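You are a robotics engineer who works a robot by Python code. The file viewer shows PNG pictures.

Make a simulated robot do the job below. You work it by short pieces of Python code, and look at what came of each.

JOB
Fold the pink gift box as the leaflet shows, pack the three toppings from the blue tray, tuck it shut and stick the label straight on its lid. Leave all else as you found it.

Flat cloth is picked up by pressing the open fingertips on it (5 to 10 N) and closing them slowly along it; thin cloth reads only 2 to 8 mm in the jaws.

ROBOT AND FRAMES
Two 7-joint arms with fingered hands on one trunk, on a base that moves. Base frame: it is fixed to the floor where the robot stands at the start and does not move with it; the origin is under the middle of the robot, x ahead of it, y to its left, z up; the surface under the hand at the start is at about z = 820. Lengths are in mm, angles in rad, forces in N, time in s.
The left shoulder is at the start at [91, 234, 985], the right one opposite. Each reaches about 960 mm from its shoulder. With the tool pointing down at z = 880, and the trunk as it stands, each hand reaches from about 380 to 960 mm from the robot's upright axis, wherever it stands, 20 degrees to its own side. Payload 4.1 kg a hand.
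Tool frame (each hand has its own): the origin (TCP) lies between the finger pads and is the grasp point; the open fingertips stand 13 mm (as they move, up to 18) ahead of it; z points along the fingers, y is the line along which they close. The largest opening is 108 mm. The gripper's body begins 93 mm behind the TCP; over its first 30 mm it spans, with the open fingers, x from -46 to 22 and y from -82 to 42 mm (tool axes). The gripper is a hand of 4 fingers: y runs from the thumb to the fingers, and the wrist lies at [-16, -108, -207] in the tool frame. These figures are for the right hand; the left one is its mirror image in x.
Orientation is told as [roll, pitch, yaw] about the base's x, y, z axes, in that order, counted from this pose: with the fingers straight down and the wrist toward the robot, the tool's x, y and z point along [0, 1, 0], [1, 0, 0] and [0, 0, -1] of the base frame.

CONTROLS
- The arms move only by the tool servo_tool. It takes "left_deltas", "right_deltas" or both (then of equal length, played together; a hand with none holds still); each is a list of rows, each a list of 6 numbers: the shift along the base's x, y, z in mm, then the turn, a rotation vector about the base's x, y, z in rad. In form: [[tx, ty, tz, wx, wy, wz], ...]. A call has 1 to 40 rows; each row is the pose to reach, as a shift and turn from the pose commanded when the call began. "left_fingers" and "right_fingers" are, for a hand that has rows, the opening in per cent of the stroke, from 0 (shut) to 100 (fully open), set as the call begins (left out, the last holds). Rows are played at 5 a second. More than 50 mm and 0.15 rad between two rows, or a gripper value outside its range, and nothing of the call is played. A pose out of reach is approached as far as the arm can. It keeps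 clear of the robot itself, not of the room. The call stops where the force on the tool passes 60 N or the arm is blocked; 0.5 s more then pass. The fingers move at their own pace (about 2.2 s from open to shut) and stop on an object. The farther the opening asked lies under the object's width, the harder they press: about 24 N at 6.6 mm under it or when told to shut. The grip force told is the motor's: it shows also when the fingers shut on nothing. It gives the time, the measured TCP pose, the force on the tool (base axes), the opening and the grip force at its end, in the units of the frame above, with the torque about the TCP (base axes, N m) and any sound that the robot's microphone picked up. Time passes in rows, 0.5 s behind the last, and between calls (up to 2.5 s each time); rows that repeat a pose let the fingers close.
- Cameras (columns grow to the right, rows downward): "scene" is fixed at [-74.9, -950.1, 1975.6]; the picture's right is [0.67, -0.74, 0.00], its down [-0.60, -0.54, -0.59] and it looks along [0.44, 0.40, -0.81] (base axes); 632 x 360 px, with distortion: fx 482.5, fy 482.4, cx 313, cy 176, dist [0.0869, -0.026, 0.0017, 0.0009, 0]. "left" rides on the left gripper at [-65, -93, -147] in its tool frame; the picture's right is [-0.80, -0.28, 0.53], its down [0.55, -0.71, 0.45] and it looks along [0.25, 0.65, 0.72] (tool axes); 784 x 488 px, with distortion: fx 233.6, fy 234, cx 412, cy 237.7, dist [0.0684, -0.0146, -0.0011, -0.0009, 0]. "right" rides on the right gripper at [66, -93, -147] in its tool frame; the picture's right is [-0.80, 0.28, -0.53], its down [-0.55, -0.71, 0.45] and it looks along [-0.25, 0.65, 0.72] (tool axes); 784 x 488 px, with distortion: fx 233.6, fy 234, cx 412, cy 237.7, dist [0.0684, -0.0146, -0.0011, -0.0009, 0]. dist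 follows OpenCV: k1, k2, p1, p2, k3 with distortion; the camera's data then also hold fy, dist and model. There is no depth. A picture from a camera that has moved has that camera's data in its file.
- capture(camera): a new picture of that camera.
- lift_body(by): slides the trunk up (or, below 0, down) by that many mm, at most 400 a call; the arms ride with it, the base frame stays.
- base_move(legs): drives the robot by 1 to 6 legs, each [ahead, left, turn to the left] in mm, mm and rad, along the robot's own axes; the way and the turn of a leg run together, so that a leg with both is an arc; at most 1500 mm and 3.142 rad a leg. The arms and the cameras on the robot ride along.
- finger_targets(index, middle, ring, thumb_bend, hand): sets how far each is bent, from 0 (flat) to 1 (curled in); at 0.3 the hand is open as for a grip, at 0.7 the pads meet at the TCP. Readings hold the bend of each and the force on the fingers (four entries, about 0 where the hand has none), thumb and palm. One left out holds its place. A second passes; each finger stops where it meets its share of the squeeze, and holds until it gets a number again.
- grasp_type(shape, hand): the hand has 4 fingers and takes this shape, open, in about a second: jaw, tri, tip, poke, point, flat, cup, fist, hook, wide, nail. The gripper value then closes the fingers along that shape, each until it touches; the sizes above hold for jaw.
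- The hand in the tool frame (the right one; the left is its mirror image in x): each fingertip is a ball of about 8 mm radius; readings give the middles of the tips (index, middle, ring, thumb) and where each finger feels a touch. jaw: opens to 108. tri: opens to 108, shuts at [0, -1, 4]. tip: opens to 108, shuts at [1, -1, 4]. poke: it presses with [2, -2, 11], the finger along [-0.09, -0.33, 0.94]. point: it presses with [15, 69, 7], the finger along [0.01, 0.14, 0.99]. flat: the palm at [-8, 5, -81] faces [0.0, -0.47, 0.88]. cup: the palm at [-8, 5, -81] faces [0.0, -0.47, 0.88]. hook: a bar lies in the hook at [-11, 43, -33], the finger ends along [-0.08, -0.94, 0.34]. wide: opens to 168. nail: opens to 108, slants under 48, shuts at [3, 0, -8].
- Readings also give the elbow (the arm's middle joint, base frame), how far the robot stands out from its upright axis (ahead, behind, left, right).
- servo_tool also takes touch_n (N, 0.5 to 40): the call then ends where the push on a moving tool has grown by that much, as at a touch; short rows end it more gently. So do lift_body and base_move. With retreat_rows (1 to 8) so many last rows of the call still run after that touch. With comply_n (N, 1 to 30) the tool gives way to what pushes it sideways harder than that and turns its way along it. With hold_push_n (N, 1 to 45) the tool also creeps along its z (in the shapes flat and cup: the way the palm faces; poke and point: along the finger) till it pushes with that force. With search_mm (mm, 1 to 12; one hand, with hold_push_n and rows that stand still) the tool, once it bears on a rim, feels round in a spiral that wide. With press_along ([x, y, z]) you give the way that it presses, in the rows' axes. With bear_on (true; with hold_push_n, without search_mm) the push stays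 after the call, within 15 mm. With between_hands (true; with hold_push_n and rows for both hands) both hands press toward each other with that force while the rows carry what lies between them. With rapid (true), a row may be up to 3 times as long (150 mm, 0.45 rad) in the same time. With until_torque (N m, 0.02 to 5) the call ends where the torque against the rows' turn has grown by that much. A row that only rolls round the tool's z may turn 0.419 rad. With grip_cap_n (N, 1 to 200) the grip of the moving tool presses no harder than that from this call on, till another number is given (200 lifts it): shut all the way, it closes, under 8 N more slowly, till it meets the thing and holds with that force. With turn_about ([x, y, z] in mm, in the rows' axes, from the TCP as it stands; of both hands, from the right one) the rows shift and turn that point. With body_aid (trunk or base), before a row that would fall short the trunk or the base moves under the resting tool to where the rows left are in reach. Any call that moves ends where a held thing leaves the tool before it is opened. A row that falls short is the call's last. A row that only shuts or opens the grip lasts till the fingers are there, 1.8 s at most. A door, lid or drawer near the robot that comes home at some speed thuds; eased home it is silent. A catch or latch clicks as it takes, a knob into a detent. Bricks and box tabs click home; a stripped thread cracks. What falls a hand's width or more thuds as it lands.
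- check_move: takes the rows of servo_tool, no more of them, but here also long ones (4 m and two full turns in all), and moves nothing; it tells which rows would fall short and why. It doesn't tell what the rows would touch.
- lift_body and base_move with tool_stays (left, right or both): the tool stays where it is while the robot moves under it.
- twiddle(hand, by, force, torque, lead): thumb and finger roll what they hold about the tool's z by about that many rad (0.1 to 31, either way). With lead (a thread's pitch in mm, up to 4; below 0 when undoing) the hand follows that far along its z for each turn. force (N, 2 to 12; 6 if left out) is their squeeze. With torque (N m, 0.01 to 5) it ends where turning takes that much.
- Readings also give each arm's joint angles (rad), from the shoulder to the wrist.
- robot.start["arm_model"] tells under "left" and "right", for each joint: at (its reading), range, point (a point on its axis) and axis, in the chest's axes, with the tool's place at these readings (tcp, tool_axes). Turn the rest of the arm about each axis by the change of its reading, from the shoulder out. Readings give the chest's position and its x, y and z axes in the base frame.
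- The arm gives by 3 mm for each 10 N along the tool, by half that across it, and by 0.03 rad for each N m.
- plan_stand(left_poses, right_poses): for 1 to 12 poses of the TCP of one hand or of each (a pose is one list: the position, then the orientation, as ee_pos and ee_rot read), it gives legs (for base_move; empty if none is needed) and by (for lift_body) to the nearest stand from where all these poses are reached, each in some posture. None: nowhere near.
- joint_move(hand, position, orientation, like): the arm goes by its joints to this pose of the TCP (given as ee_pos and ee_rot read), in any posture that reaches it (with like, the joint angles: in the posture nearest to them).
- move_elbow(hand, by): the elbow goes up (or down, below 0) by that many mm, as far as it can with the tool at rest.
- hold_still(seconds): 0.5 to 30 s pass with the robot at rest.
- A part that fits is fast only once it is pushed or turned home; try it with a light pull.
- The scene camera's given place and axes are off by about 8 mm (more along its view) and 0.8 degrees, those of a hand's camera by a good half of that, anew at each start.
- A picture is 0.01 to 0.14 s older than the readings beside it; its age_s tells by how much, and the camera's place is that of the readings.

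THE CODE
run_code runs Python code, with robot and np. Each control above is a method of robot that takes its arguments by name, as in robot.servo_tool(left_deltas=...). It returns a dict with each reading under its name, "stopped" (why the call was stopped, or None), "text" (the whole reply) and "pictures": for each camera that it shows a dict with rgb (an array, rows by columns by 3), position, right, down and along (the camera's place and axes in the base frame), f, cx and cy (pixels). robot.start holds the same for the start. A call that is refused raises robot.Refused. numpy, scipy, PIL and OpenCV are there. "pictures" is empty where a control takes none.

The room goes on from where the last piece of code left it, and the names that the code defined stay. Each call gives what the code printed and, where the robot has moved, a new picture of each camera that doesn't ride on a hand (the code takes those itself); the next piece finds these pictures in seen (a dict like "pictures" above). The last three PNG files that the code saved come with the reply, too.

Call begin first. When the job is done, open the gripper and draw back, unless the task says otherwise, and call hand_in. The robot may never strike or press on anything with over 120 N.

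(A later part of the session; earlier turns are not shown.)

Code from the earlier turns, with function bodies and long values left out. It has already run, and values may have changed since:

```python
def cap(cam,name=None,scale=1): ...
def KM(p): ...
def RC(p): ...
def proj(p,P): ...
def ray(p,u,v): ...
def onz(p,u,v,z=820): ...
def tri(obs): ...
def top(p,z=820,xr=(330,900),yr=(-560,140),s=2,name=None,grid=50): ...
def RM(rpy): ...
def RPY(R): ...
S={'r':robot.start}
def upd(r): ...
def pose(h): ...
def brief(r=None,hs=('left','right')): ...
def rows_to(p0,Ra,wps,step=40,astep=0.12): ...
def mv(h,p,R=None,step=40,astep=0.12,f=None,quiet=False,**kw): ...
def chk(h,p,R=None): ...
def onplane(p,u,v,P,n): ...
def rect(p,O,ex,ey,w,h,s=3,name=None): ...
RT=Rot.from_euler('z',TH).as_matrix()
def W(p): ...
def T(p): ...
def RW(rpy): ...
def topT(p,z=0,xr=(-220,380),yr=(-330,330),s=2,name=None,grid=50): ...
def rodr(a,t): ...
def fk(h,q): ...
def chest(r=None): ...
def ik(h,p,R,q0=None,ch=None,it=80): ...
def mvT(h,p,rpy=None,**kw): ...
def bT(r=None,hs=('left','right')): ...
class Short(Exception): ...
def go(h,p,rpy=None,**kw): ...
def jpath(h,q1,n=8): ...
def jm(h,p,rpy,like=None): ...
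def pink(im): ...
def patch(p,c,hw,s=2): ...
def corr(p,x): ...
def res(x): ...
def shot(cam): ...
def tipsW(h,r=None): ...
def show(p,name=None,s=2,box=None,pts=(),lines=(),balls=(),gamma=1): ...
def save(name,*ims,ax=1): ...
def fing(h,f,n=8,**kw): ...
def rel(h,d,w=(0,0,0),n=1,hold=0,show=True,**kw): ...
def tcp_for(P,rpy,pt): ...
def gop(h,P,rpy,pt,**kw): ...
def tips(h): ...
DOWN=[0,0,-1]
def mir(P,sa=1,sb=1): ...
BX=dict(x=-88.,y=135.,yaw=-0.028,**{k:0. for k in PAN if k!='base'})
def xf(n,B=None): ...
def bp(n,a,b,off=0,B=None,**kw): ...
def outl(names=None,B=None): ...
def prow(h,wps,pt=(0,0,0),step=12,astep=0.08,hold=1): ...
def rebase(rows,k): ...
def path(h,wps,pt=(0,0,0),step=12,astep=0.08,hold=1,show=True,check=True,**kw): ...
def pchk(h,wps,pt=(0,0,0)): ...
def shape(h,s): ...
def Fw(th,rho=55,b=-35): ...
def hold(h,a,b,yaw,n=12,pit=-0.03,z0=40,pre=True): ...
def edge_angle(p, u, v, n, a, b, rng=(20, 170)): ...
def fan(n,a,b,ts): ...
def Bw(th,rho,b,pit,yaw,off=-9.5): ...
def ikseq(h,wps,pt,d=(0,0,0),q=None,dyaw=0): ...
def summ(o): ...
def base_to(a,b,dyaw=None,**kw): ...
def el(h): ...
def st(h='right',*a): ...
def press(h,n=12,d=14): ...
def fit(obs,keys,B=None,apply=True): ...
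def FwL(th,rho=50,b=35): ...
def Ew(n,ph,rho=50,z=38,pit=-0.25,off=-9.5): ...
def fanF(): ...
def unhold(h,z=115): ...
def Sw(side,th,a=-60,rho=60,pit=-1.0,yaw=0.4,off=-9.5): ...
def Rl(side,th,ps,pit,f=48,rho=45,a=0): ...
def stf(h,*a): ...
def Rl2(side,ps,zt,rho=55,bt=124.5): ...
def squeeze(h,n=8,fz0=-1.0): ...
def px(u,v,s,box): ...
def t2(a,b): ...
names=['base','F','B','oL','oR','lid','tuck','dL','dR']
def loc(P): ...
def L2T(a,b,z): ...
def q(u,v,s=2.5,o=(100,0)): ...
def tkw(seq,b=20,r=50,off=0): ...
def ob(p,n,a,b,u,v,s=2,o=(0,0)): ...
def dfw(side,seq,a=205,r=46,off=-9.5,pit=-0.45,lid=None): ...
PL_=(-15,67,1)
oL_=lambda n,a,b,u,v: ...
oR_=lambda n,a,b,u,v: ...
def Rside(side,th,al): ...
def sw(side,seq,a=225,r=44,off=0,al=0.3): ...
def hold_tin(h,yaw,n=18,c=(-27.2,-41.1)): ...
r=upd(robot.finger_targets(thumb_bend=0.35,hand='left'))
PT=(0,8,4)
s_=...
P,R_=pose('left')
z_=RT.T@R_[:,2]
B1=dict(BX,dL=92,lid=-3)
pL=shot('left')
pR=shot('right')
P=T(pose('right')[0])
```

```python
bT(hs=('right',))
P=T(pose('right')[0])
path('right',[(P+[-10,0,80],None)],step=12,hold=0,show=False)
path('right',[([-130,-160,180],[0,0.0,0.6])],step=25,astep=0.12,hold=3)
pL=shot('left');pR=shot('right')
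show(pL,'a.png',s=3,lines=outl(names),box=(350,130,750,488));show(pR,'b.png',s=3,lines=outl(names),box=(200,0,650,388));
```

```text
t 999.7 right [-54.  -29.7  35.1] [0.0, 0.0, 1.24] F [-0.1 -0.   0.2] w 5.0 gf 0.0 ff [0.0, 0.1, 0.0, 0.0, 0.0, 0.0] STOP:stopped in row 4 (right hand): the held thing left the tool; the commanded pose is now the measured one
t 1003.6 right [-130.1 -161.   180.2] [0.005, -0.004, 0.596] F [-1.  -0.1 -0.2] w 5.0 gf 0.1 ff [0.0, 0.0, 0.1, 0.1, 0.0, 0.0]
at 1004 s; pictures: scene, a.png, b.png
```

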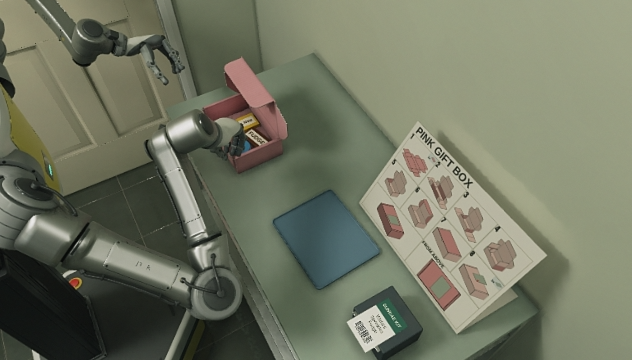

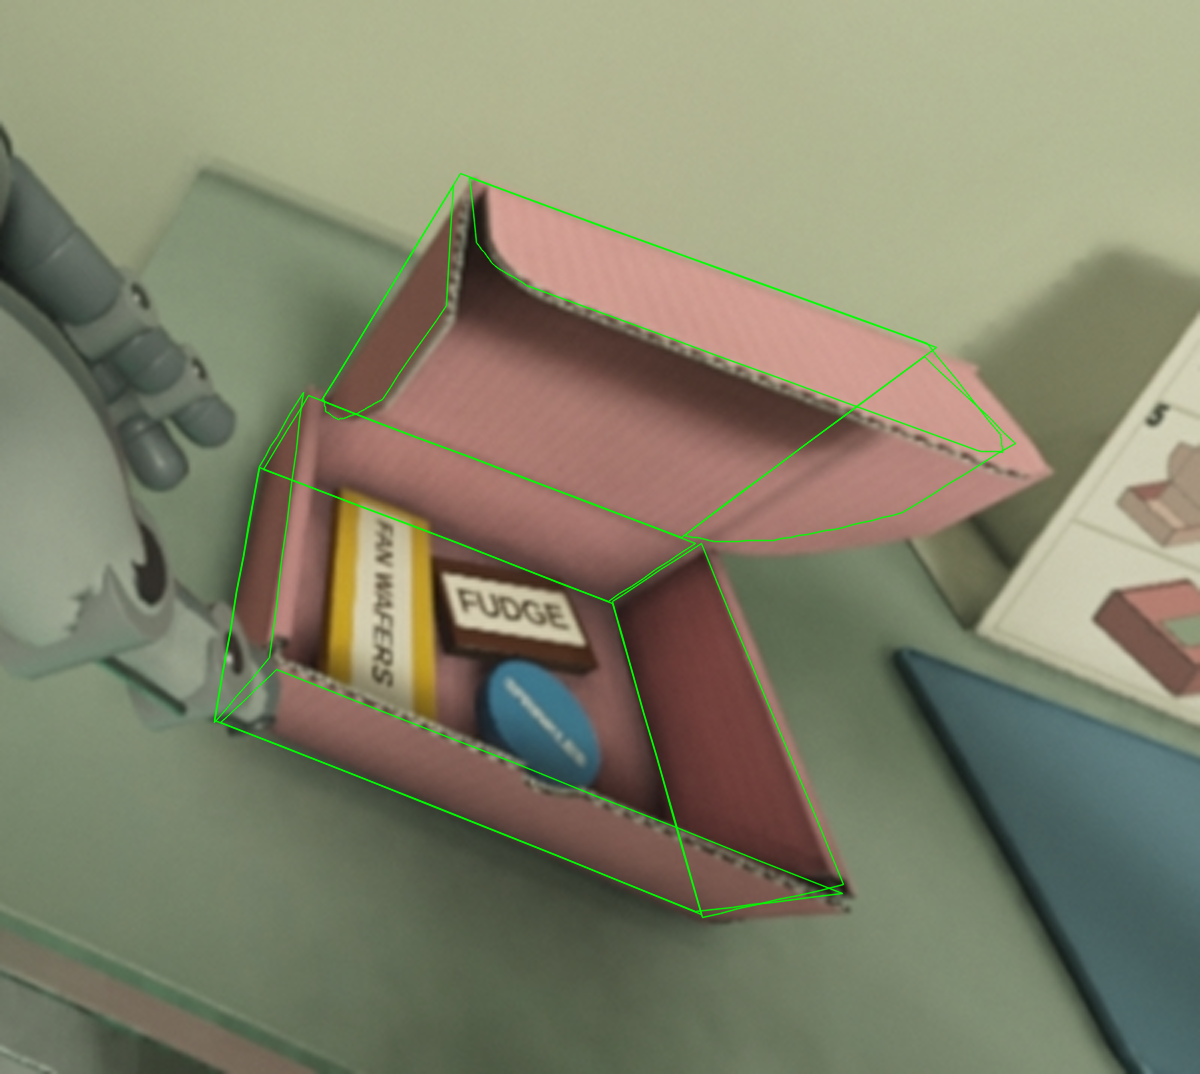

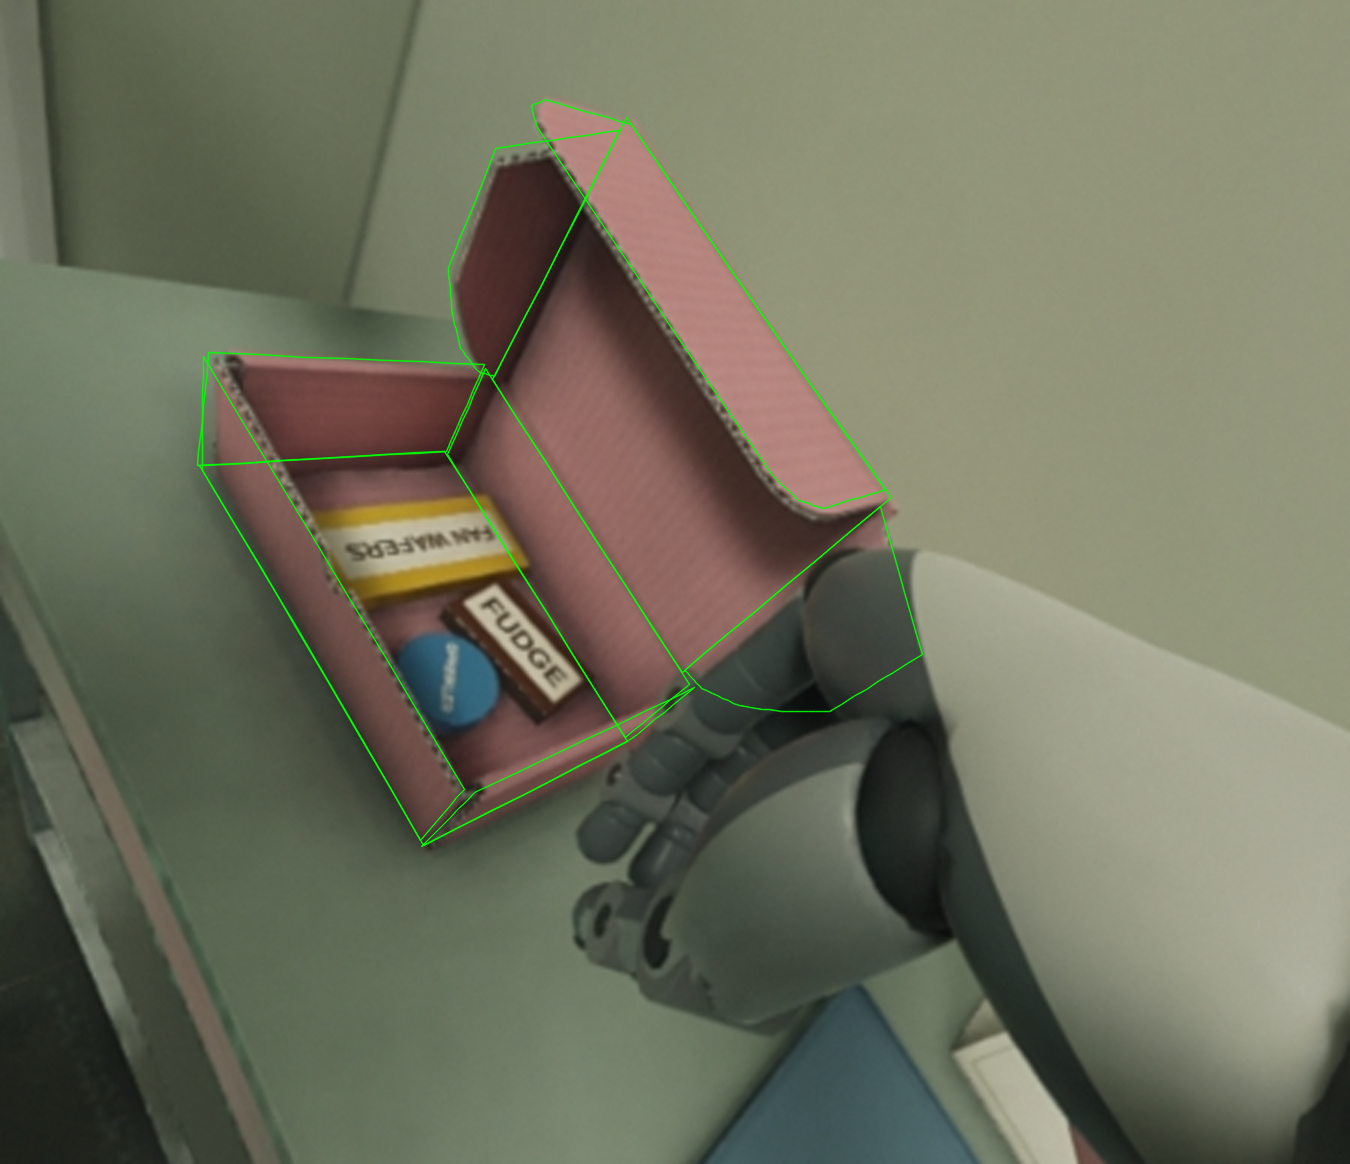

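```python
oL_=lambda n,a,b,u,v: ob(pL,n,a,b,u,v,3,(350,130))
fit([oL_('base',-74,-115,712,921),oL_('oL',75,186,311,388),oL_('oR',75,-186,715,550),oL_('oR',-75,-186,853,893),oL_('F',-145.5,-112,849,908),oL_('F',-145.5,112,278,660),oL_('lid',288.5,104,470,178),oL_('lid',288.5,-104,975,366),oL_('dL',261,166,454,317),oL_('dR',261,-166,1052,470),oL_('tuck',354,82,535,292),
 oR_('oL',-75,186,226,353),oR_('F',-145.5,112,217,357),oR_('base',-74,-115,428,848),oR_('oL',75,186,488,367),oR_('dL',261,166,497,159),oR_('lid',288.5,104,630,122),oR_('lid',288.5,-104,895,511),oR_('F',-145.5,-112,467,803),oR_('tuck',354,-82,795,508)],['x','y','yaw','lid','dL','dR','tuck','F'])
for u,v,z in [(449,679,20),(445,610,17),(362,598,20),(527,562,20)]:
    print(loc(T(onz(pR,*px(u,v,3,(200,0)),W([0,0,z])[2]))).round(1))
SQ=[(2,-2,2),(12,-1,22),(26,0,38),(42,0,50),(58,0,58),(75,0,66),(92,-2,74),(105,-3,78),(119,-5,82),(136,-6,85)]
for al in (0.3,0.45):
    w=sw('R',SQ,al=al);pre=[([-50,-270,185],[0,-0.3,0.5]),(w[0][0]-w[0][1][:,2]*60,w[0][1])]
    o=ikseq('right',pre+w,(0,0,4));print(al,summ(o))
    if al==0.3:
        for x in o: print(round(x[0],3),x[1].round(),x[2].round(),x[3].round(2))
    pchk('right',pre+w,(0,0,4))
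hw=[(L2T(-45,10,130),[0,0.05,-1.25+BX['yaw']]),(L2T(-32,0,10),[0,0.05,-1.25+BX['yaw']])]
print(summ(ikseq('left',hw,PL_)));pchk('left',hw,PL_)
```

```text
{'x': -25.753, 'y': 9.766, 'yaw': 0.014, 'lid': -0.922, 'dL': 91.449, 'dR': 5.403, 'tuck': 94.404, 'F': 85.593} res [-0.7 -0.3  1.7  0.8 -0.2 -0.2  0.4 -0.4  1.4 -1.5  2.4  0.9  2.3  0.6 -3.8 -1.3 -0.2 -1.3  0.  -0.   2.2  0.6 -0.9  2.  -0.5  2.  -1.4  1.5  2.9  2.2  0.4
  0.6  1.1  2.2 -0.1  0.5 -1.2 -1.7 -7.9 -5.9]
[-26.  -39.6  18.5]
[-4.4  1.5 15.5]
[-46.6  16.7  18.5]
[64.3 20.  18.5]
0.3 err 0.001 elbow [-520. -569.   30.][-377. -123.  193.] q4 1.49..2.35 q6 -1.25
0.0 [-408. -569.  193.] [-188. -364.  355.] [ 0.39  0.91 -0.36  2.35  0.72 -1.2   0.52]
0.001 [-382. -460.  109.] [ -62. -398.  217.] [ 0.4   0.53 -0.14  1.82  1.26 -0.88  0.85]
0.0 [-377. -424.   93.] [ -61. -341.  199.] [ 0.41  0.43 -0.22  1.82  1.12 -0.83  0.91]
0.0 [-431. -343.   44.] [-133. -290.  200.] [ 0.27  0.19 -0.22  1.98  0.44 -0.85  1.27]
0.0 [-472. -241.   30.] [-180. -232.  199.] [ 0.18 -0.09 -0.21  2.02 -0.05 -0.87  1.38]
0.0 [-502. -154.   44.] [-206. -179.  199.] [ 0.11 -0.33 -0.21  1.99 -0.42 -0.8   1.45]
0.0 [-518. -134.   50.] [-219. -138.  199.] [ 0.06 -0.38 -0.28  1.92 -0.74 -0.77  1.7 ]
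0.001 [-520. -132.   50.] [-225.  -93.  199.] [ 0.06 -0.38 -0.36  1.84 -1.05 -0.83  2.01]
0.0 [-507. -129.   53.] [-220.  -48.  201.] [ 0.1  -0.38 -0.41  1.73 -1.26 -0.97  2.25]
0.0 [-493. -128.   56.] [-214.  -23.  201.] [ 0.15 -0.38 -0.43  1.66 -1.33 -1.06  2.36]
0.0 [-474. -126.   62.] [-202.    3.  202.] [ 0.21 -0.38 -0.45  1.58 -1.38 -1.17  2.45]
0.0 [-454. -123.   69.] [-189.   25.  202.] [ 0.28 -0.38 -0.45  1.49 -1.4  -1.25  2.52]
every row is in reach
right fingertips at the last pose, as now bent (base frame): [[539.0, -232.0, 983.0], [534.0, -231.0, 966.0], [524.0, -230.0, 949.0], [540.0, -212.0, 975.0]]
0.45 err 0.001 elbow [-497. -569.   35.][-365. -120.  193.] q4 1.52..2.35 q6 -1.40
every row is in reach
right fingertips at the last pose, as now bent (base frame): [[540.0, -232.0, 982.0], [532.0, -231.0, 966.0], [520.0, -229.0, 951.0], [540.0, -212.0, 976.0]]
err 0.000 elbow [-253.  379.  459.][-217.  387.  566.] q4 1.74..1.91 q6 0.11
every row is in reach
left fingertips at the last pose, as now bent (base frame): [[484.0, -70.0, 829.0], [500.0, -64.0, 831.0], [517.0, -63.0, 836.0], [496.0, -7.0, 836.0]]
at 1004 s; pictures: scene
```

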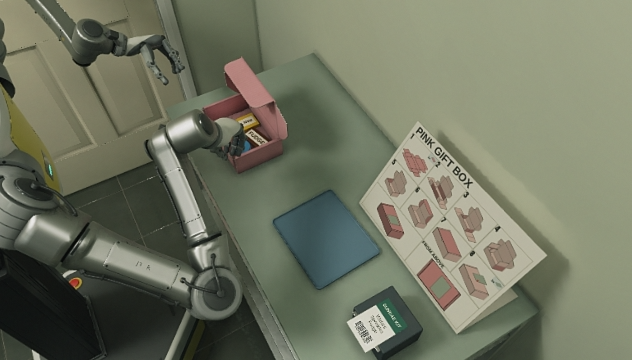

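```python
path('right',[([-70,-270,185],[0,-0.3,0.5])],step=25,astep=0.12,f=45,hold=1,show=False)
shape('left','point')
rp=[0,0.05,-1.25+BX['yaw']]
path('left',[(L2T(-70,110,170),[0,-0.1,-0.9]),(L2T(-45,5,130),rp),(L2T(-31,2,110),rp)],pt=PL_,step=20,astep=0.1,hold=2,show=False)
path('left',[(L2T(-31,2,30),rp)],pt=PL_,step=5,touch_n=3,hold=1);st('left')
path('left',[(L2T(-31,2,4),rp)],pt=PL_,step=2,touch_n=2.5,hold=0);st('left')
rel('left',[0,0,0],n=10,hold_push_n=16,bear_on=True,press_along=DOWN);st('left')
w=sw('R',[(3,-1,3)],al=0.3)
path('right',[(w[0][0]-w[0][1][:,2]*65,w[0][1])],pt=(0,0,4),step=20,astep=0.1,hold=3)
path('right',w,pt=(0,0,4),step=5,touch_n=2,hold=2);st('right')
pL=shot('left');pR=shot('right')
save('a.png',show(pL,s=2,lines=outl(names),box=(150,0,650,488),balls=list(tipsW('right'))),show(pR,s=2,lines=outl(names),box=(150,0,650,488),balls=list(tipsW('right'))))
```

```text
t 1018.3 left [-64.   77.5  34. ] [0.001, 0.054, -1.235] F [ 0.2  0.4 -0.7] w 103.8 gf 0.1 ff [0.0, 0.1, 0.0, 0.0, 0.1, 0.0] 
[-56.   9.  30.] [0.0, 0.1, 0.0, 0.0, 0.1, 0.0] [ 0.2  0.4 -0.7] None el [-220.  376.  484.]
t 1021.5 left [-63.6  80.5  12. ] [0.006, 0.046, -1.235] F [ 0.6 -0.1  0.2] w 103.8 gf 0.1 ff [0.9, 0.1, 0.0, 0.0, 0.0, 0.1] STOP:stopped in row 13 (left hand): the force on the tool changed by as much as was asked; the commanded pose now lies on the row's line, as far along as the tool got
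[-56.  11.   8.] [0.9, 0.1, 0.0, 0.0, 0.0, 0.1] [ 0.6 -0.1  0.2] [[-14.9, 68.0, 5.5], None, None, None] el [-222.  379.  461.]
t 1023.8 left [-64.3  80.5   8.4] [0.0, 0.01, -1.239] F [-3.2  4.8 17.2] w 0.0 gf 0.0 ff [16.6, 0.0, 0.0, 0.0, 0.0, 0.0] 
[-57.  11.   7.] [16.6, 0.0, 0.0, 0.0, 0.0, 0.0] [-3.2  4.8 17.2] [[-17.3, 72.8, 5.2], None, None, None] el [-224.  392.  445.]
t 1027.5 right [  47.5 -205.3  174.3] [1.273, -0.001, -0.037] F [-0.7  0.5 -0.2] w 46.5 gf 0.0 ff [0.0, 0.0, 0.0, 0.0, 0.0, 0.1] 
t 1031.5 right [  49.2 -139.   152.6] [1.271, 0.001, -0.036] F [ 0.5 -0.7 -0.6] w 46.5 gf 0.0 ff [0.0, 0.0, 0.1, 0.0, 0.1, 0.0] 
[  82. -134.  159.] [0.0, 0.0, 0.1, 0.0, 0.1, 0.0] [ 0.5 -0.7 -0.6] None el [-385. -413.   87.]
at 1031 s; pictures: scene, a.png
```

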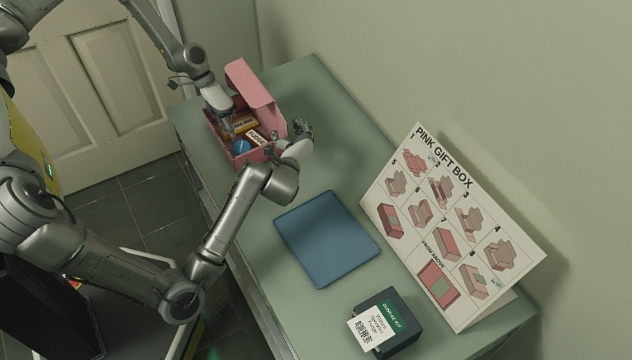

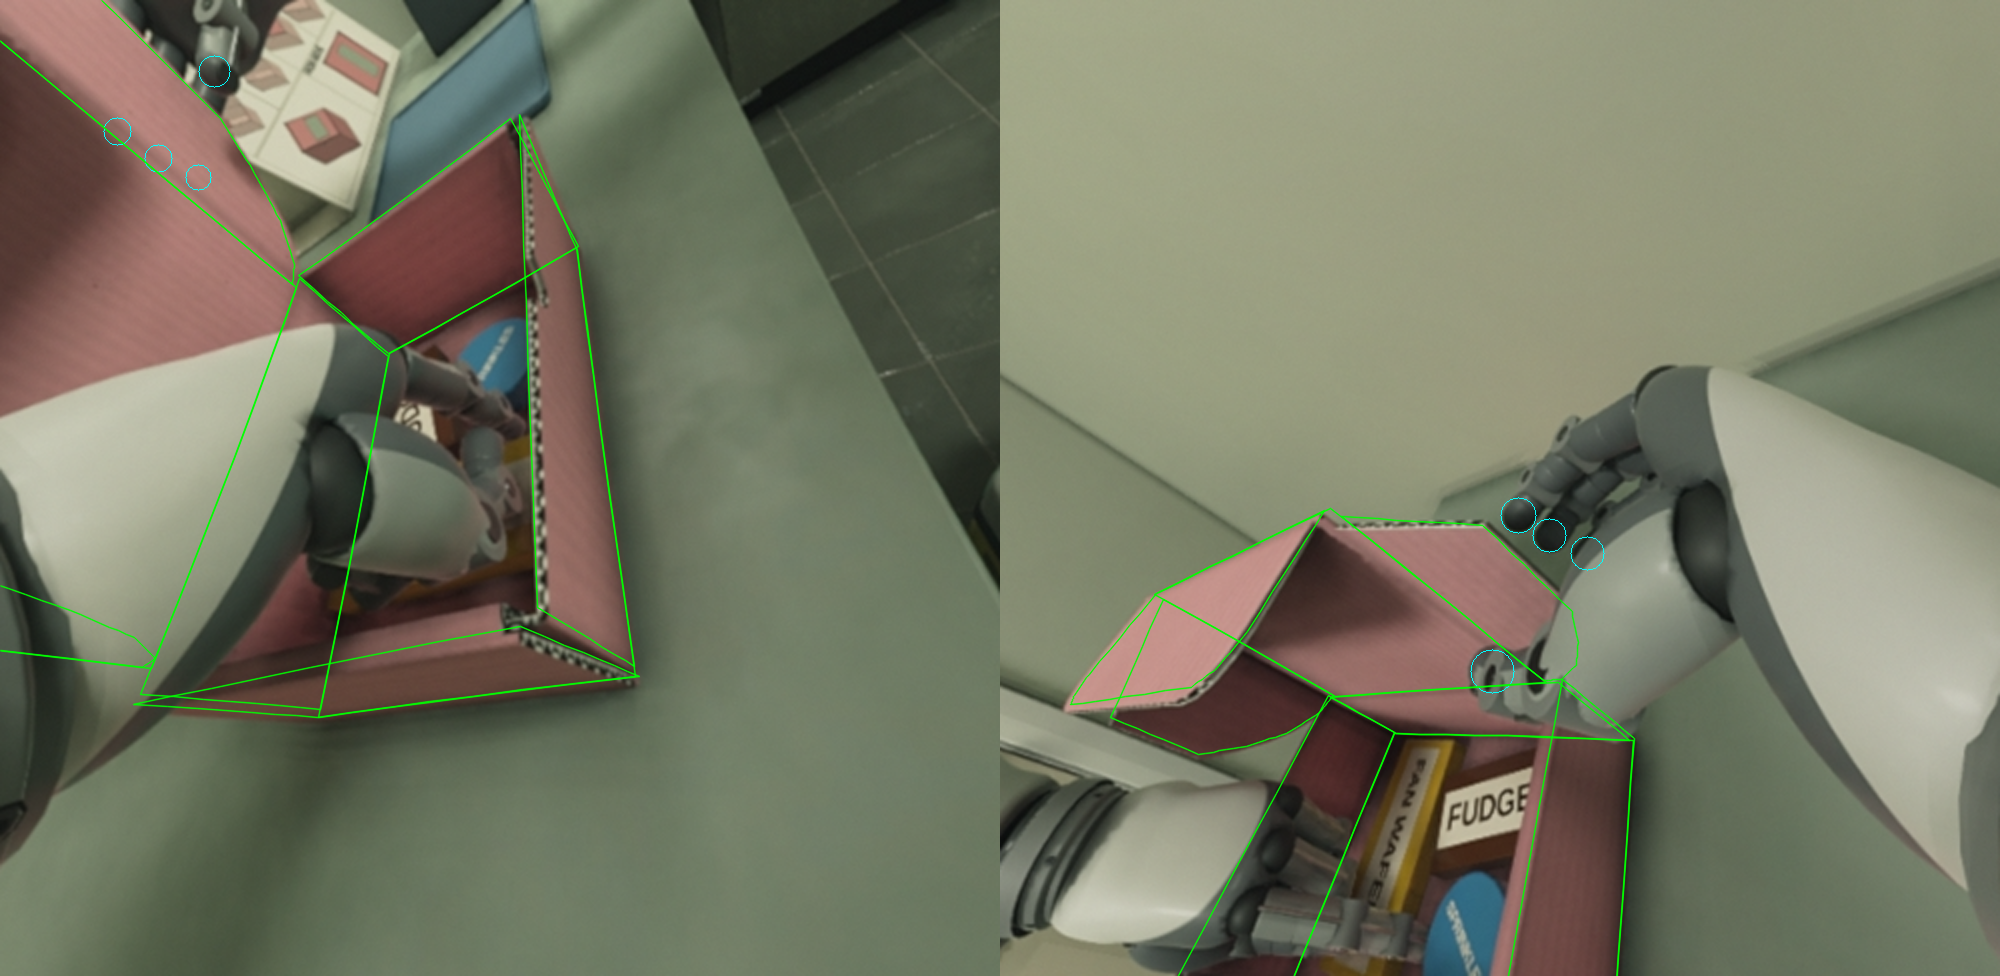

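```python
fing('right',0,8,grip_cap_n=20);st('right')
ok=True
for s_ in [(12,0,22),(26,0,38),(42,0,50),(58,0,58),(75,0,66),(92,-2,74)]:
    path('right',sw('R',[s_]),pt=(0,0,4),step=3,astep=0.04,hold=1,show=False);st('right',s_)
    if np.linalg.norm(S['r']['right_contact_force'])>9: ok=False;break
if ok:
    r=upd(robot.finger_targets(thumb_bend=0.35,hand='right'));print(r['right_bend'],r['right_fingertips']);st('right')
    for s_ in [(105,-3,78),(119,-5,82),(135,-6,85)]:
        path('right',sw('R',[s_],r=43,off=-9.5),pt=PT,step=3,astep=0.04,hold=1,show=False);st('right',s_)
        if np.linalg.norm(S['r']['right_contact_force'])>9: break
B1=dict(BX,dR=s_[0],lid=s_[1]);st('left')
pL=shot('left');pR=shot('right')
save('a.png',show(pL,s=2,lines=outl(names,B1),box=(100,0,600,488)),show(pR,s=2,lines=outl(names,B1),box=(150,0,650,488)))
```

```text
[  53. -132.  159.] [9.9, 4.4, 3.3, 0.1, 17.3, 0.1] [1.3 0.6 0.2] [[9.1, -1.2, 4.1], [-10.6, -0.7, 3.6], [-27.0, -0.9, 0.2], [1.8, -4.5, 3.6]] el [-383. -416.   86.]
(12, 0, 22) [  48. -135.  159.] [9.8, 4.2, 4.4, 0.0, 17.4, 0.1] [ 0.3 -0.1 -4.1] [[9.4, -1.4, 2.8], [-10.0, -1.1, 3.2], [-26.8, 0.1, 0.3], [0.4, -3.8, 2.9]] el [-432. -342.   41.]
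(26, 0, 38) [  37. -133.  166.] [10.8, 4.6, 4.5, 0.0, 17.6, 0.1] [ 0.8 -2.4 -6.6] [[10.0, -1.3, 3.4], [-9.3, -0.9, 3.5], [-27.9, 0.1, -0.4], [0.8, -4.0, 3.2]] el [-466. -301.   33.]
(42, 0, 50) [  24. -128.  158.] [8.2, 4.4, 4.5, 0.1, 15.6, 0.0] [ 1.7  0.5 -2.7] [[6.3, -0.6, 3.9], [-9.2, -0.7, 3.4], [-27.8, 0.5, -0.8], [0.4, -4.0, 2.8]] el [-479. -271.   27.]
(58, 0, 58) [  15. -120.  159.] [10.0, 4.7, 3.0, 0.0, 14.7, 0.0] [ 2.6 -1.1 -5. ] [[7.3, -0.2, 4.3], [-9.0, -1.1, 4.4], [-27.4, -1.8, 0.1], [1.5, -3.5, 1.4]] el [-479. -264.   28.]
(75, 0, 66) [  11. -110.  161.] [13.0, 5.2, 1.8, 0.0, 16.1, 0.0] [ 1.4 -3.6 -4.1] [[9.9, 0.3, 4.8], [-8.6, -1.2, 4.7], [-27.6, -3.3, -0.4], [0.5, -4.1, 0.9]] el [-459. -263.   30.]
(92, -2, 74) [ 12. -96. 160.] [13.7, 4.9, 1.2, 0.0, 15.0, 0.1] [ 2.3 -4.3 -5.1] [[9.3, 1.2, 6.7], [-8.9, -1.2, 5.3], [-28.1, -3.1, 1.0], [0.7, -4.3, 0.8]] el [-423. -256.   44.]
[0.69, 0.71, 0.72, 0.39] [[8.7, 7.1, 5.0], [-8.4, 5.5, 5.3], [-28.5, 3.4, -0.6], [-6.2, -53.2, 2.8]]
[ 14. -96. 162.] [1.3, 0.6, 0.1, 0.0, 0.1, 0.0] [-0.4 -2.2 -0.9] [[8.5, 0.9, 7.3], [-7.9, -0.7, 5.6], None, None] el [-426. -257.   42.]
(105, -3, 78) [ 14. -90. 163.] [1.4, 0.3, 0.0, 0.0, 0.0, 0.0] [-1.  -0.7 -0.1] [[10.0, 0.9, 8.3], None, None, None] el [-413. -246.   48.]
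(119, -5, 82) [ 19. -83. 166.] [1.7, 0.7, 0.1, 0.0, 0.0, 0.0] [-0.5 -1.  -1. ] [[9.7, 2.9, 8.9], [-5.2, 2.8, 10.3], None, None] el [-386. -239.   61.]
(135, -6, 85) [ 26. -70. 164.] [1.5, 1.3, 0.0, 0.1, 0.0, 0.0] [-1.6 -3.8 -0.1] [[11.5, 5.2, 11.2], [-3.8, 3.1, 12.4], None, None] el [-362. -236.   74.]
[-54.  13.   8.] [16.4, 0.0, 0.1, 0.0, 0.1, 0.0] [ 0.6  4.2 15.4] [[-18.0, 71.7, 5.3], None, None, None] el [-226.  390.  450.]
at 1052 s; pictures: scene, a.png
```

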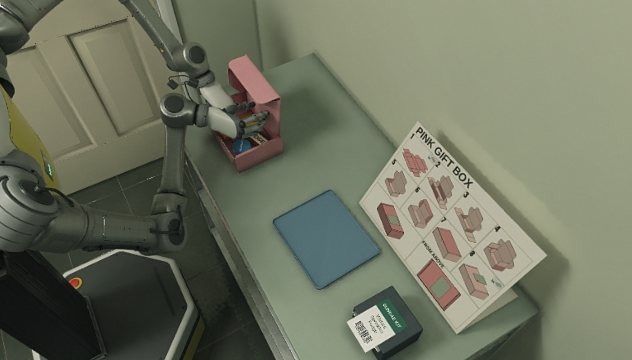

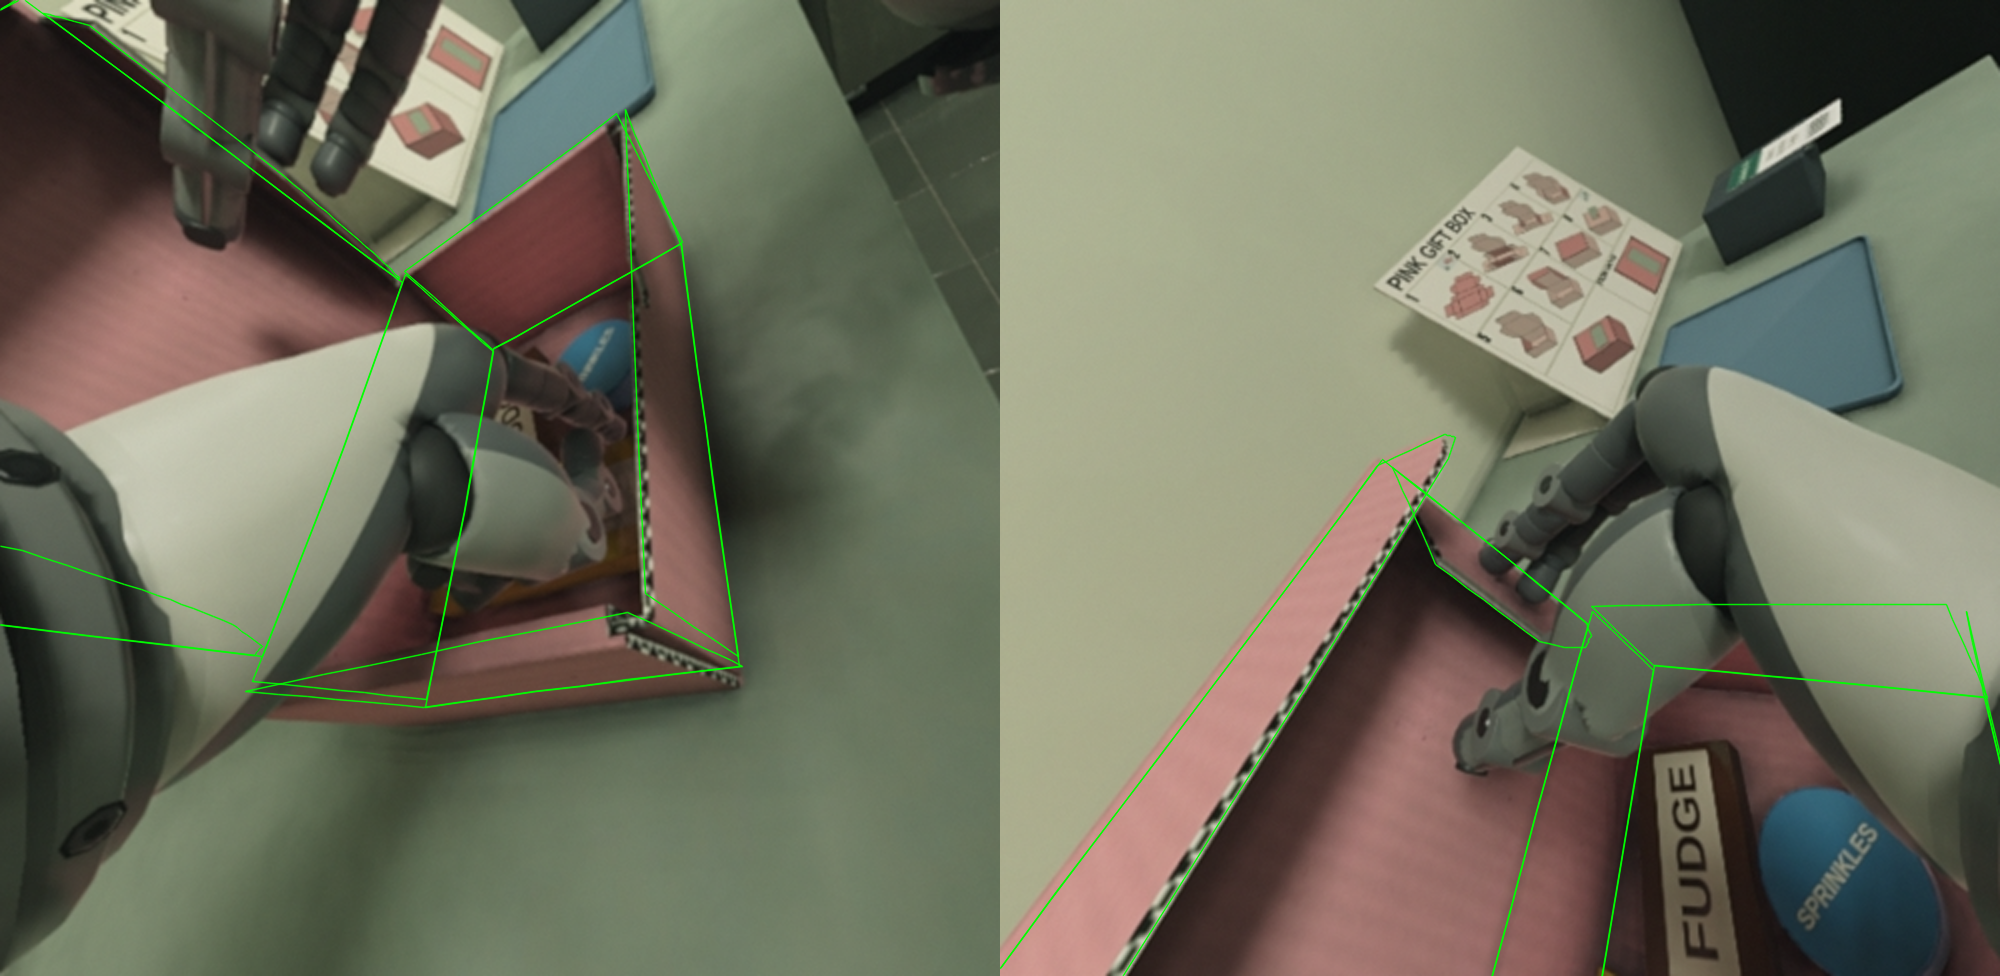

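```python
path('right',sw('R',[(141,-6,85)],r=43,off=-9.5),pt=PT,step=2,hold=2,show=False);st('right')
path('right',sw('R',[(120,-5,82),(100,-3,76),(78,-2,70)],r=43,off=-9.5),pt=PT,step=4,astep=0.05,hold=1,show=False);st('right')
P,R_=pose('right');z_=RT.T@R_[:,2]
path('right',[(T(P)-z_*55,None)],step=12,hold=0,show=False)
path('right',[([-130,-170,190],Rside('R',30,0.7))],step=20,astep=0.1,hold=3)
BX.update(dR=94,lid=-3)
pL=shot('left');pR=shot('right')
show(pR,'a.png',s=3,lines=outl(names),box=(34,100,484,488));show(pL,'b.png',s=2,lines=outl(names),box=(0,0,600,488));
```

```text
[ 29. -65. 166.] [1.8, 1.3, 0.0, 0.0, 0.1, 0.1] [-0.6 -3.6 -1.3] [[10.8, 4.9, 10.6], [-3.7, 2.8, 11.7], None, None] el [-360. -231.   80.]
[  17. -110.  162.] [0.1, 0.0, 0.0, 0.0, 0.0, 0.0] [ 1.1 -1.  -1.1] None el [-387. -335.   62.]
Traceback (most recent call last):
  File "code137", line 5, in <module>
    path('right',[([-130,-170,190],Rside('R',30,0.7))],step=20,astep=0.1,hold=3)
    ~~~~^^^^^^^^^^^^^^^^^^^^^^^^^^^^^^^^^^^^^^^^^^^^^^^^^^^^^^^^^^^^^^^^^^^^^^^^
  File "code29", line 47, in path
    if 'every row is in reach' not in t: raise Short(t)
                                         ^^^^^^^^^^^^^^
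Short: right hand would fall short: row 7, 8, 9, 10, 11 (row 7: joint 4 at its end (1 is at the shoulder); short by 5.0 mm and 0.035 rad; another posture of the arm reaches the last pose; with body_aid the robot looks for a place from which the rows are in reach)
right fingertips at the last pose, as now bent (base frame): [[365.0, -276.0, 1014.0], [355.0, -283.0, 1000.0], [342.0, -293.0, 989.0], [314.0, -239.0, 1003.0]]
at 1058 s; pictures: scene
```

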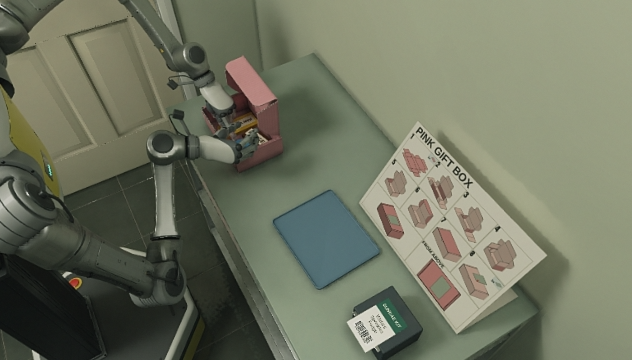

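```python
path('right',[([-70,-210,190],[0.3,-0.2,0.5]),([-90,-190,190],[0,0.0,0.7])],step=20,astep=0.1,hold=3)
BX.update(dR=94,lid=-3)
pL=shot('left');pR=shot('right')
show(pR,'a.png',s=3,lines=outl(names),box=(200,0,650,388));show(pL,'b.png',s=2,lines=outl(names),box=(0,0,600,488));
```

```text
t 1063.1 right [ -92.  -190.7  191.3] [0.002, 0.001, 0.703] F [-0.  -0.3  0. ] w 48.1 gf 0.0 ff [0.1, 0.0, 0.0, 0.1, 0.0, 0.0]
at 1063 s; pictures: scene, a.png, b.png
```

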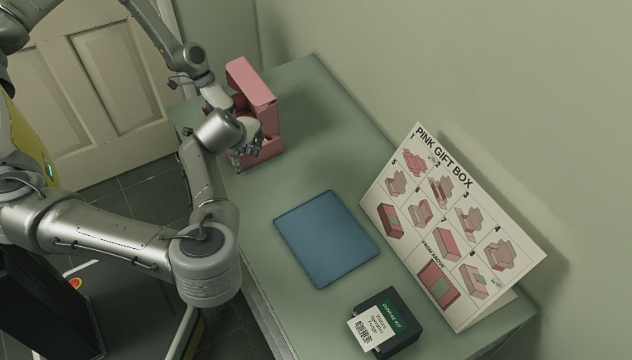

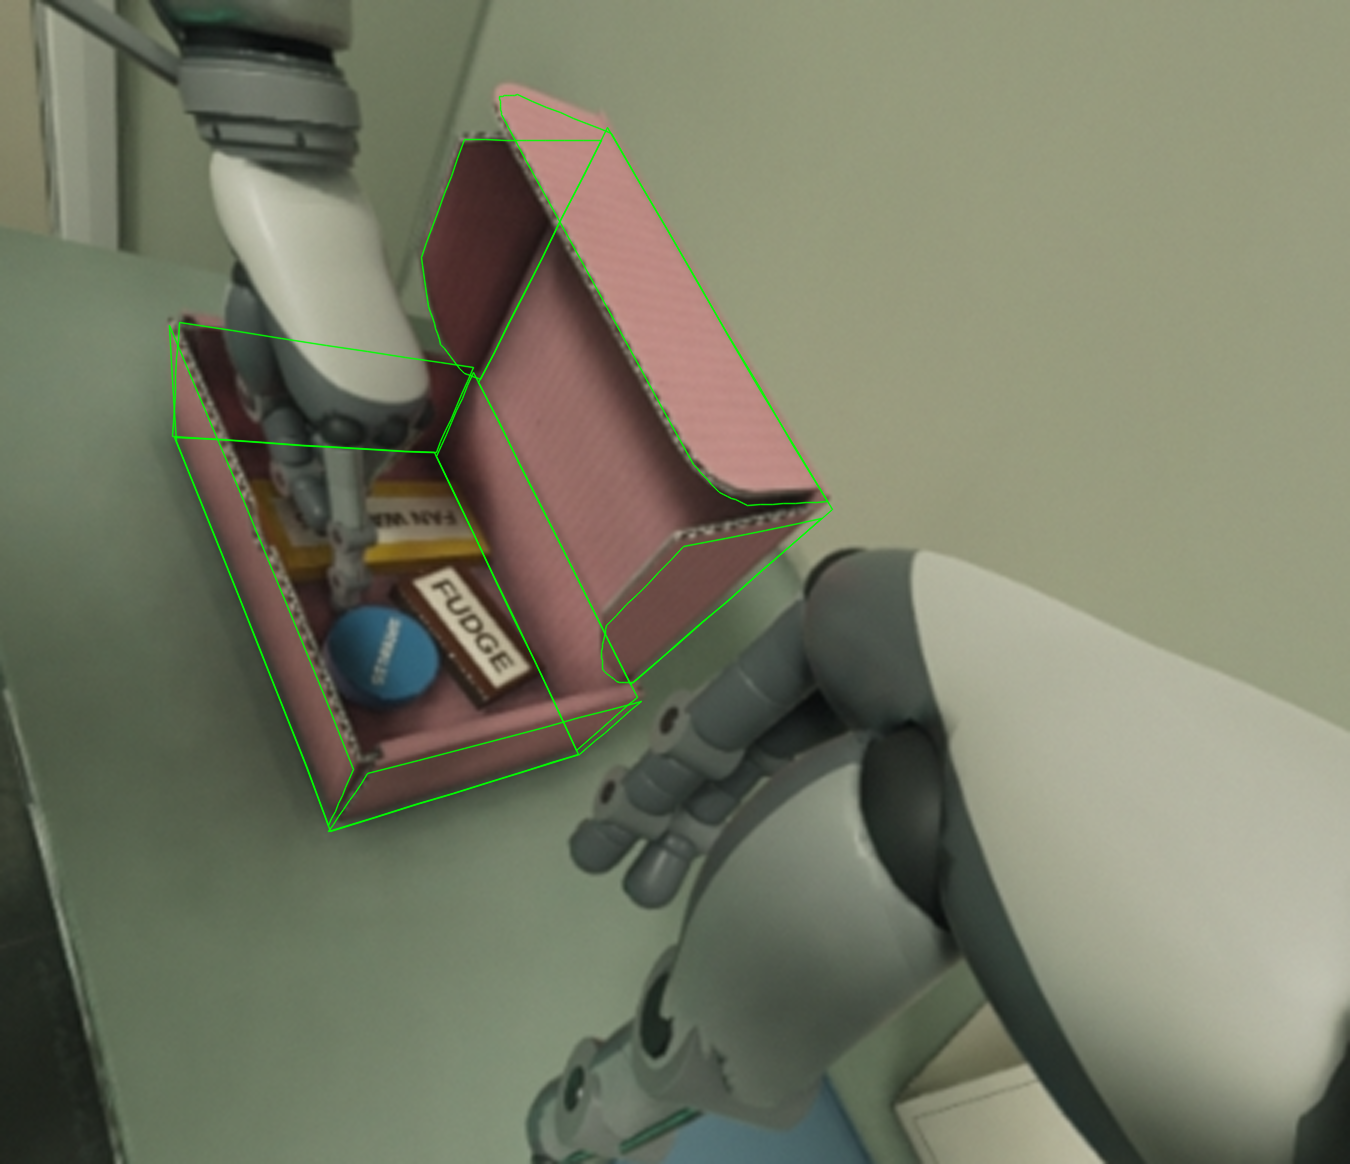

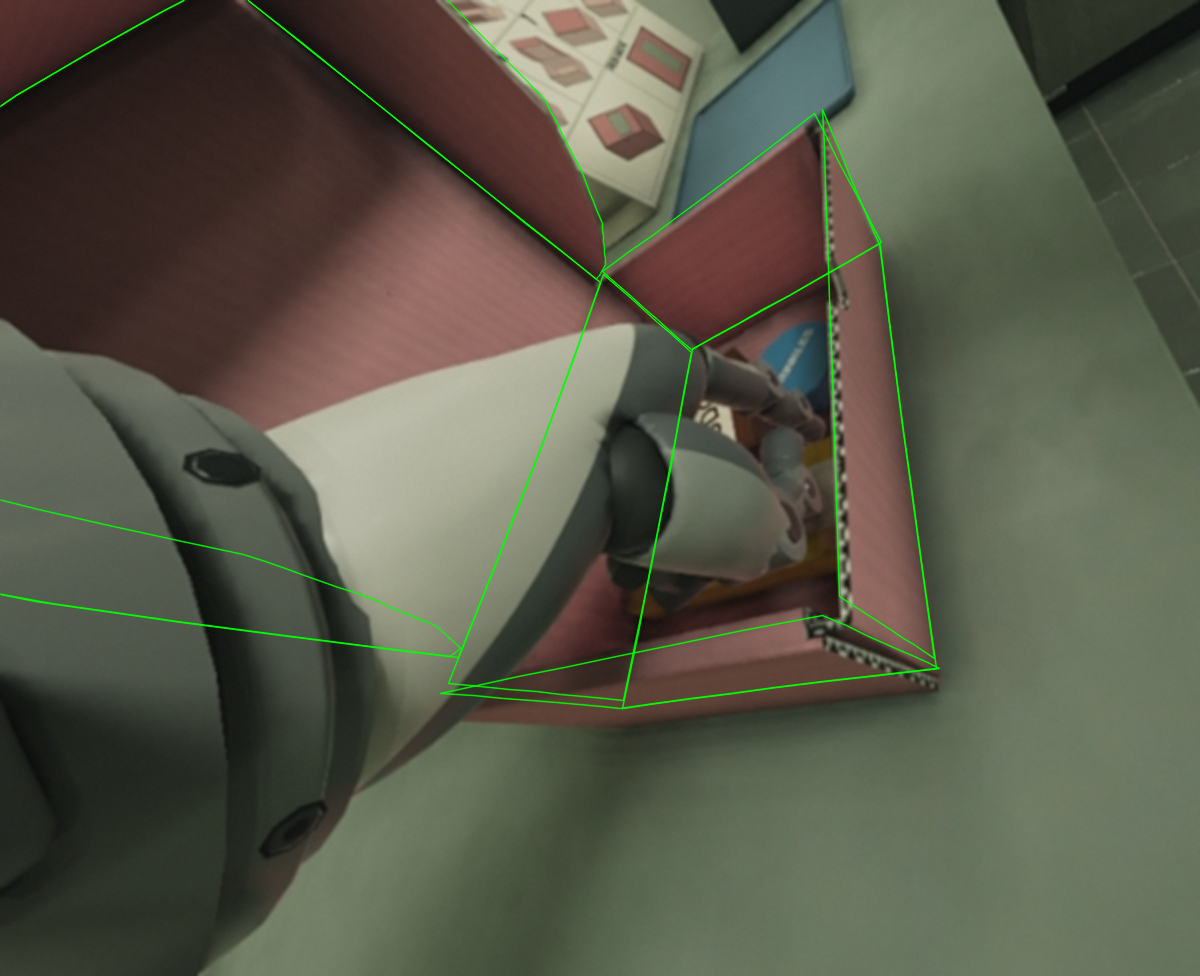

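```python
oL2=lambda n,a,b,u,v: ob(pL,n,a,b,u,v,2,(0,0))
fit([oL2('base',-74,115,937,684),oL2('base',74,115,617,727),oL2('oR',75,-186,603,274),oL2('base',-74,-115,879,245),oL2('F',-145.5,112,846,620),oL2('F',-145.5,-112,826,120),
 oR_('oL',-75,186,184,316),oR_('F',-145.5,112,173,320),oR_('base',-74,-115,333,823),oR_('base',74,-115,579,748),oR_('oR',75,-186,640,696),oR_('dL',261,166,463,136),oR_('dR',261,-166,675,536),oR_('lid',288.5,104,605,116),oR_('lid',288.5,-104,828,502),oR_('F',-145.5,-112,360,762),oR_('tuck',354,-82,700,464),oR_('tuck',349,94,495,92)],['x','y','yaw','lid','dL','dR','tuck','F'])
KN=(-28,30,0);rp=[0,-0.3,0.5+BX['yaw']]
fw=lambda F:(bp('F',-74-57,-65,-10,F=F),rp)
path('right',[(fw(85)[0]+[-40,-40,70],rp)],pt=KN,step=20,astep=0.1,f=4,grip_cap_n=8,hold=2)
r=upd(robot.move_elbow(hand='right',by=-150));print(el('right'))
path('right',[(fw(85)[0]+[-20,0,0],rp)],pt=KN,step=10,hold=2)
for F in (86,94,101):
    path('right',[fw(F)],pt=KN,step=2,hold=2,show=False);st('right',F)
pL=shot('left');show(pL,'a.png',s=2,lines=outl(['F','oL','oR'],dict(BX,F=100)),box=(200,0,600,400));
```

```text
{'x': -24.528, 'y': 14.25, 'yaw': 0.018, 'lid': -3.223, 'dL': 93.366, 'dR': 94.732, 'tuck': 95.835, 'F': 84.676} res [-0.8 -0.6  0.5 -3.4 -2.3  1.6 -1.   2.1 -2.3 -1.7 -2.2 -2.6 -2.3 -0.6 -2.8 -1.1 -0.8 -0.7 -0.8 -0.6 -0.4 -1.2  0.6 -0.4  1.8 -0.9 -0.2  1.2  0.1 -1.  -3.1
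 -1.1 -3.8 -2.7  0.4 -0. ]
t 1065.6 right [-190.1  -81.5  116.7] [-0.002, -0.296, 0.51] F [ 0.1 -0.3 -0.3] w 4.4 gf 0.0 ff [0.0, 0.0, 0.0, 0.1, 0.0, 0.0] 
[-195. -432.  460.]
t 1068.7 right [-172.   -41.2   48.7] [0.005, -0.301, 0.519] F [0.4 0.1 0. ] w 4.8 gf 0.1 ff [0.1, 0.1, 0.0, 0.1, 0.0, 0.0] 
86 [-145.  -29.   48.] [0.1, 0.0, 0.1, 0.0, 0.0, 0.1] [ 0.4  0.2 -0.5] None el [-183. -408.  392.]
94 [-137.  -29.   51.] [0.1, 0.0, 2.5, 0.1, 0.0, 0.0] [-2.6 -1.3  1.1] [None, None, [-32.7, 30.5, -11.4], None] el [-185. -405.  398.]
101 [-131.  -28.   51.] [0.0, 0.0, 6.0, 0.0, 0.0, 0.0] [-6.4  0.   2.5] [None, None, [-32.8, 32.3, -12.3], None] el [-182. -409.  400.]
at 1074 s; pictures: scene, a.png
```

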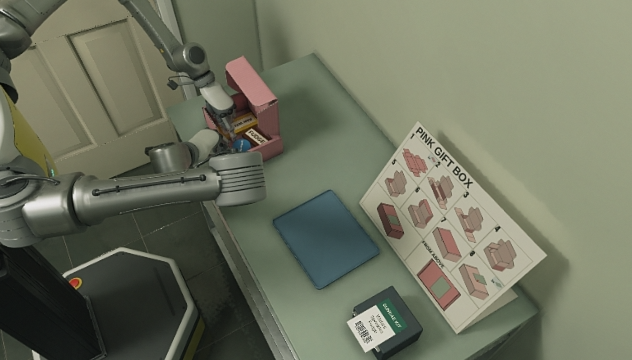

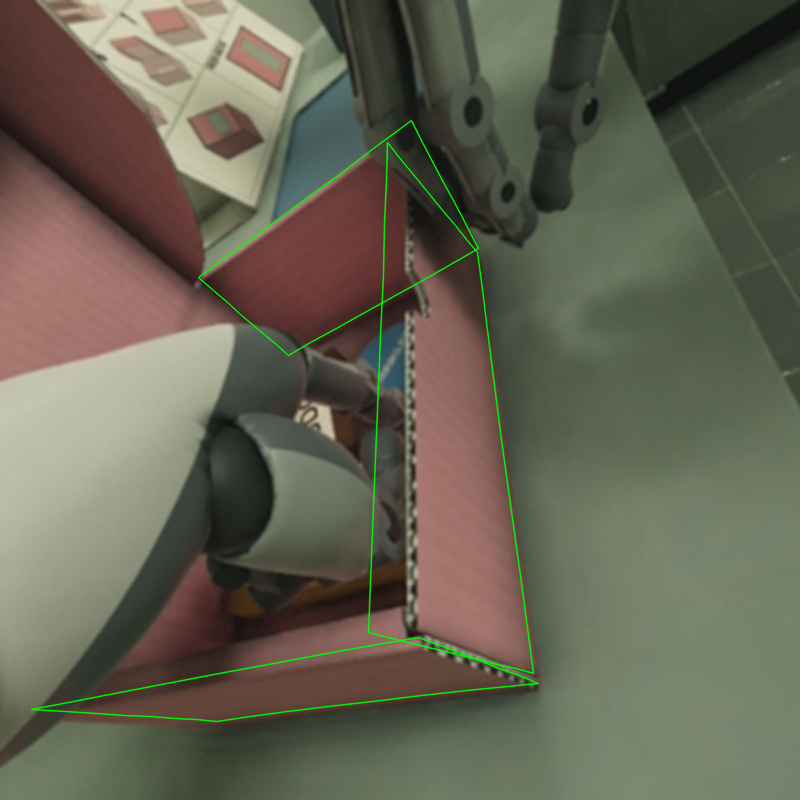

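```python
path('right',[fw(84)],pt=KN,step=1.5,hold=1,show=False)
path('right',[(fw(85)[0]+[-25,-20,10],rp)],pt=KN,step=8,hold=2)
pL=shot('left');save('a.png',show(pL,s=3,lines=outl(['F','oL','oR'],dict(BX,F=90)),box=(300,30,520,380)),show(pL,s=3,box=(300,30,520,380)))
print(S['r']['right_joint angles'],S['r']['left_joint angles'])
```

```text
t 1078.6 right [-174.6  -63.9   58.2] [0.002, -0.297, 0.515] F [-1.1  0.4 -0.3] w 4.9 gf 0.1 ff [0.1, 0.0, 0.0, 0.0, 0.0, 0.0] 
[1.484, 0.726, -2.224, 2.391, -0.199, -1.299, 2.164] [1.573, 0.935, -2.255, 1.796, -0.012, 0.08, 1.463]
at 1079 s; pictures: scene, a.png
```

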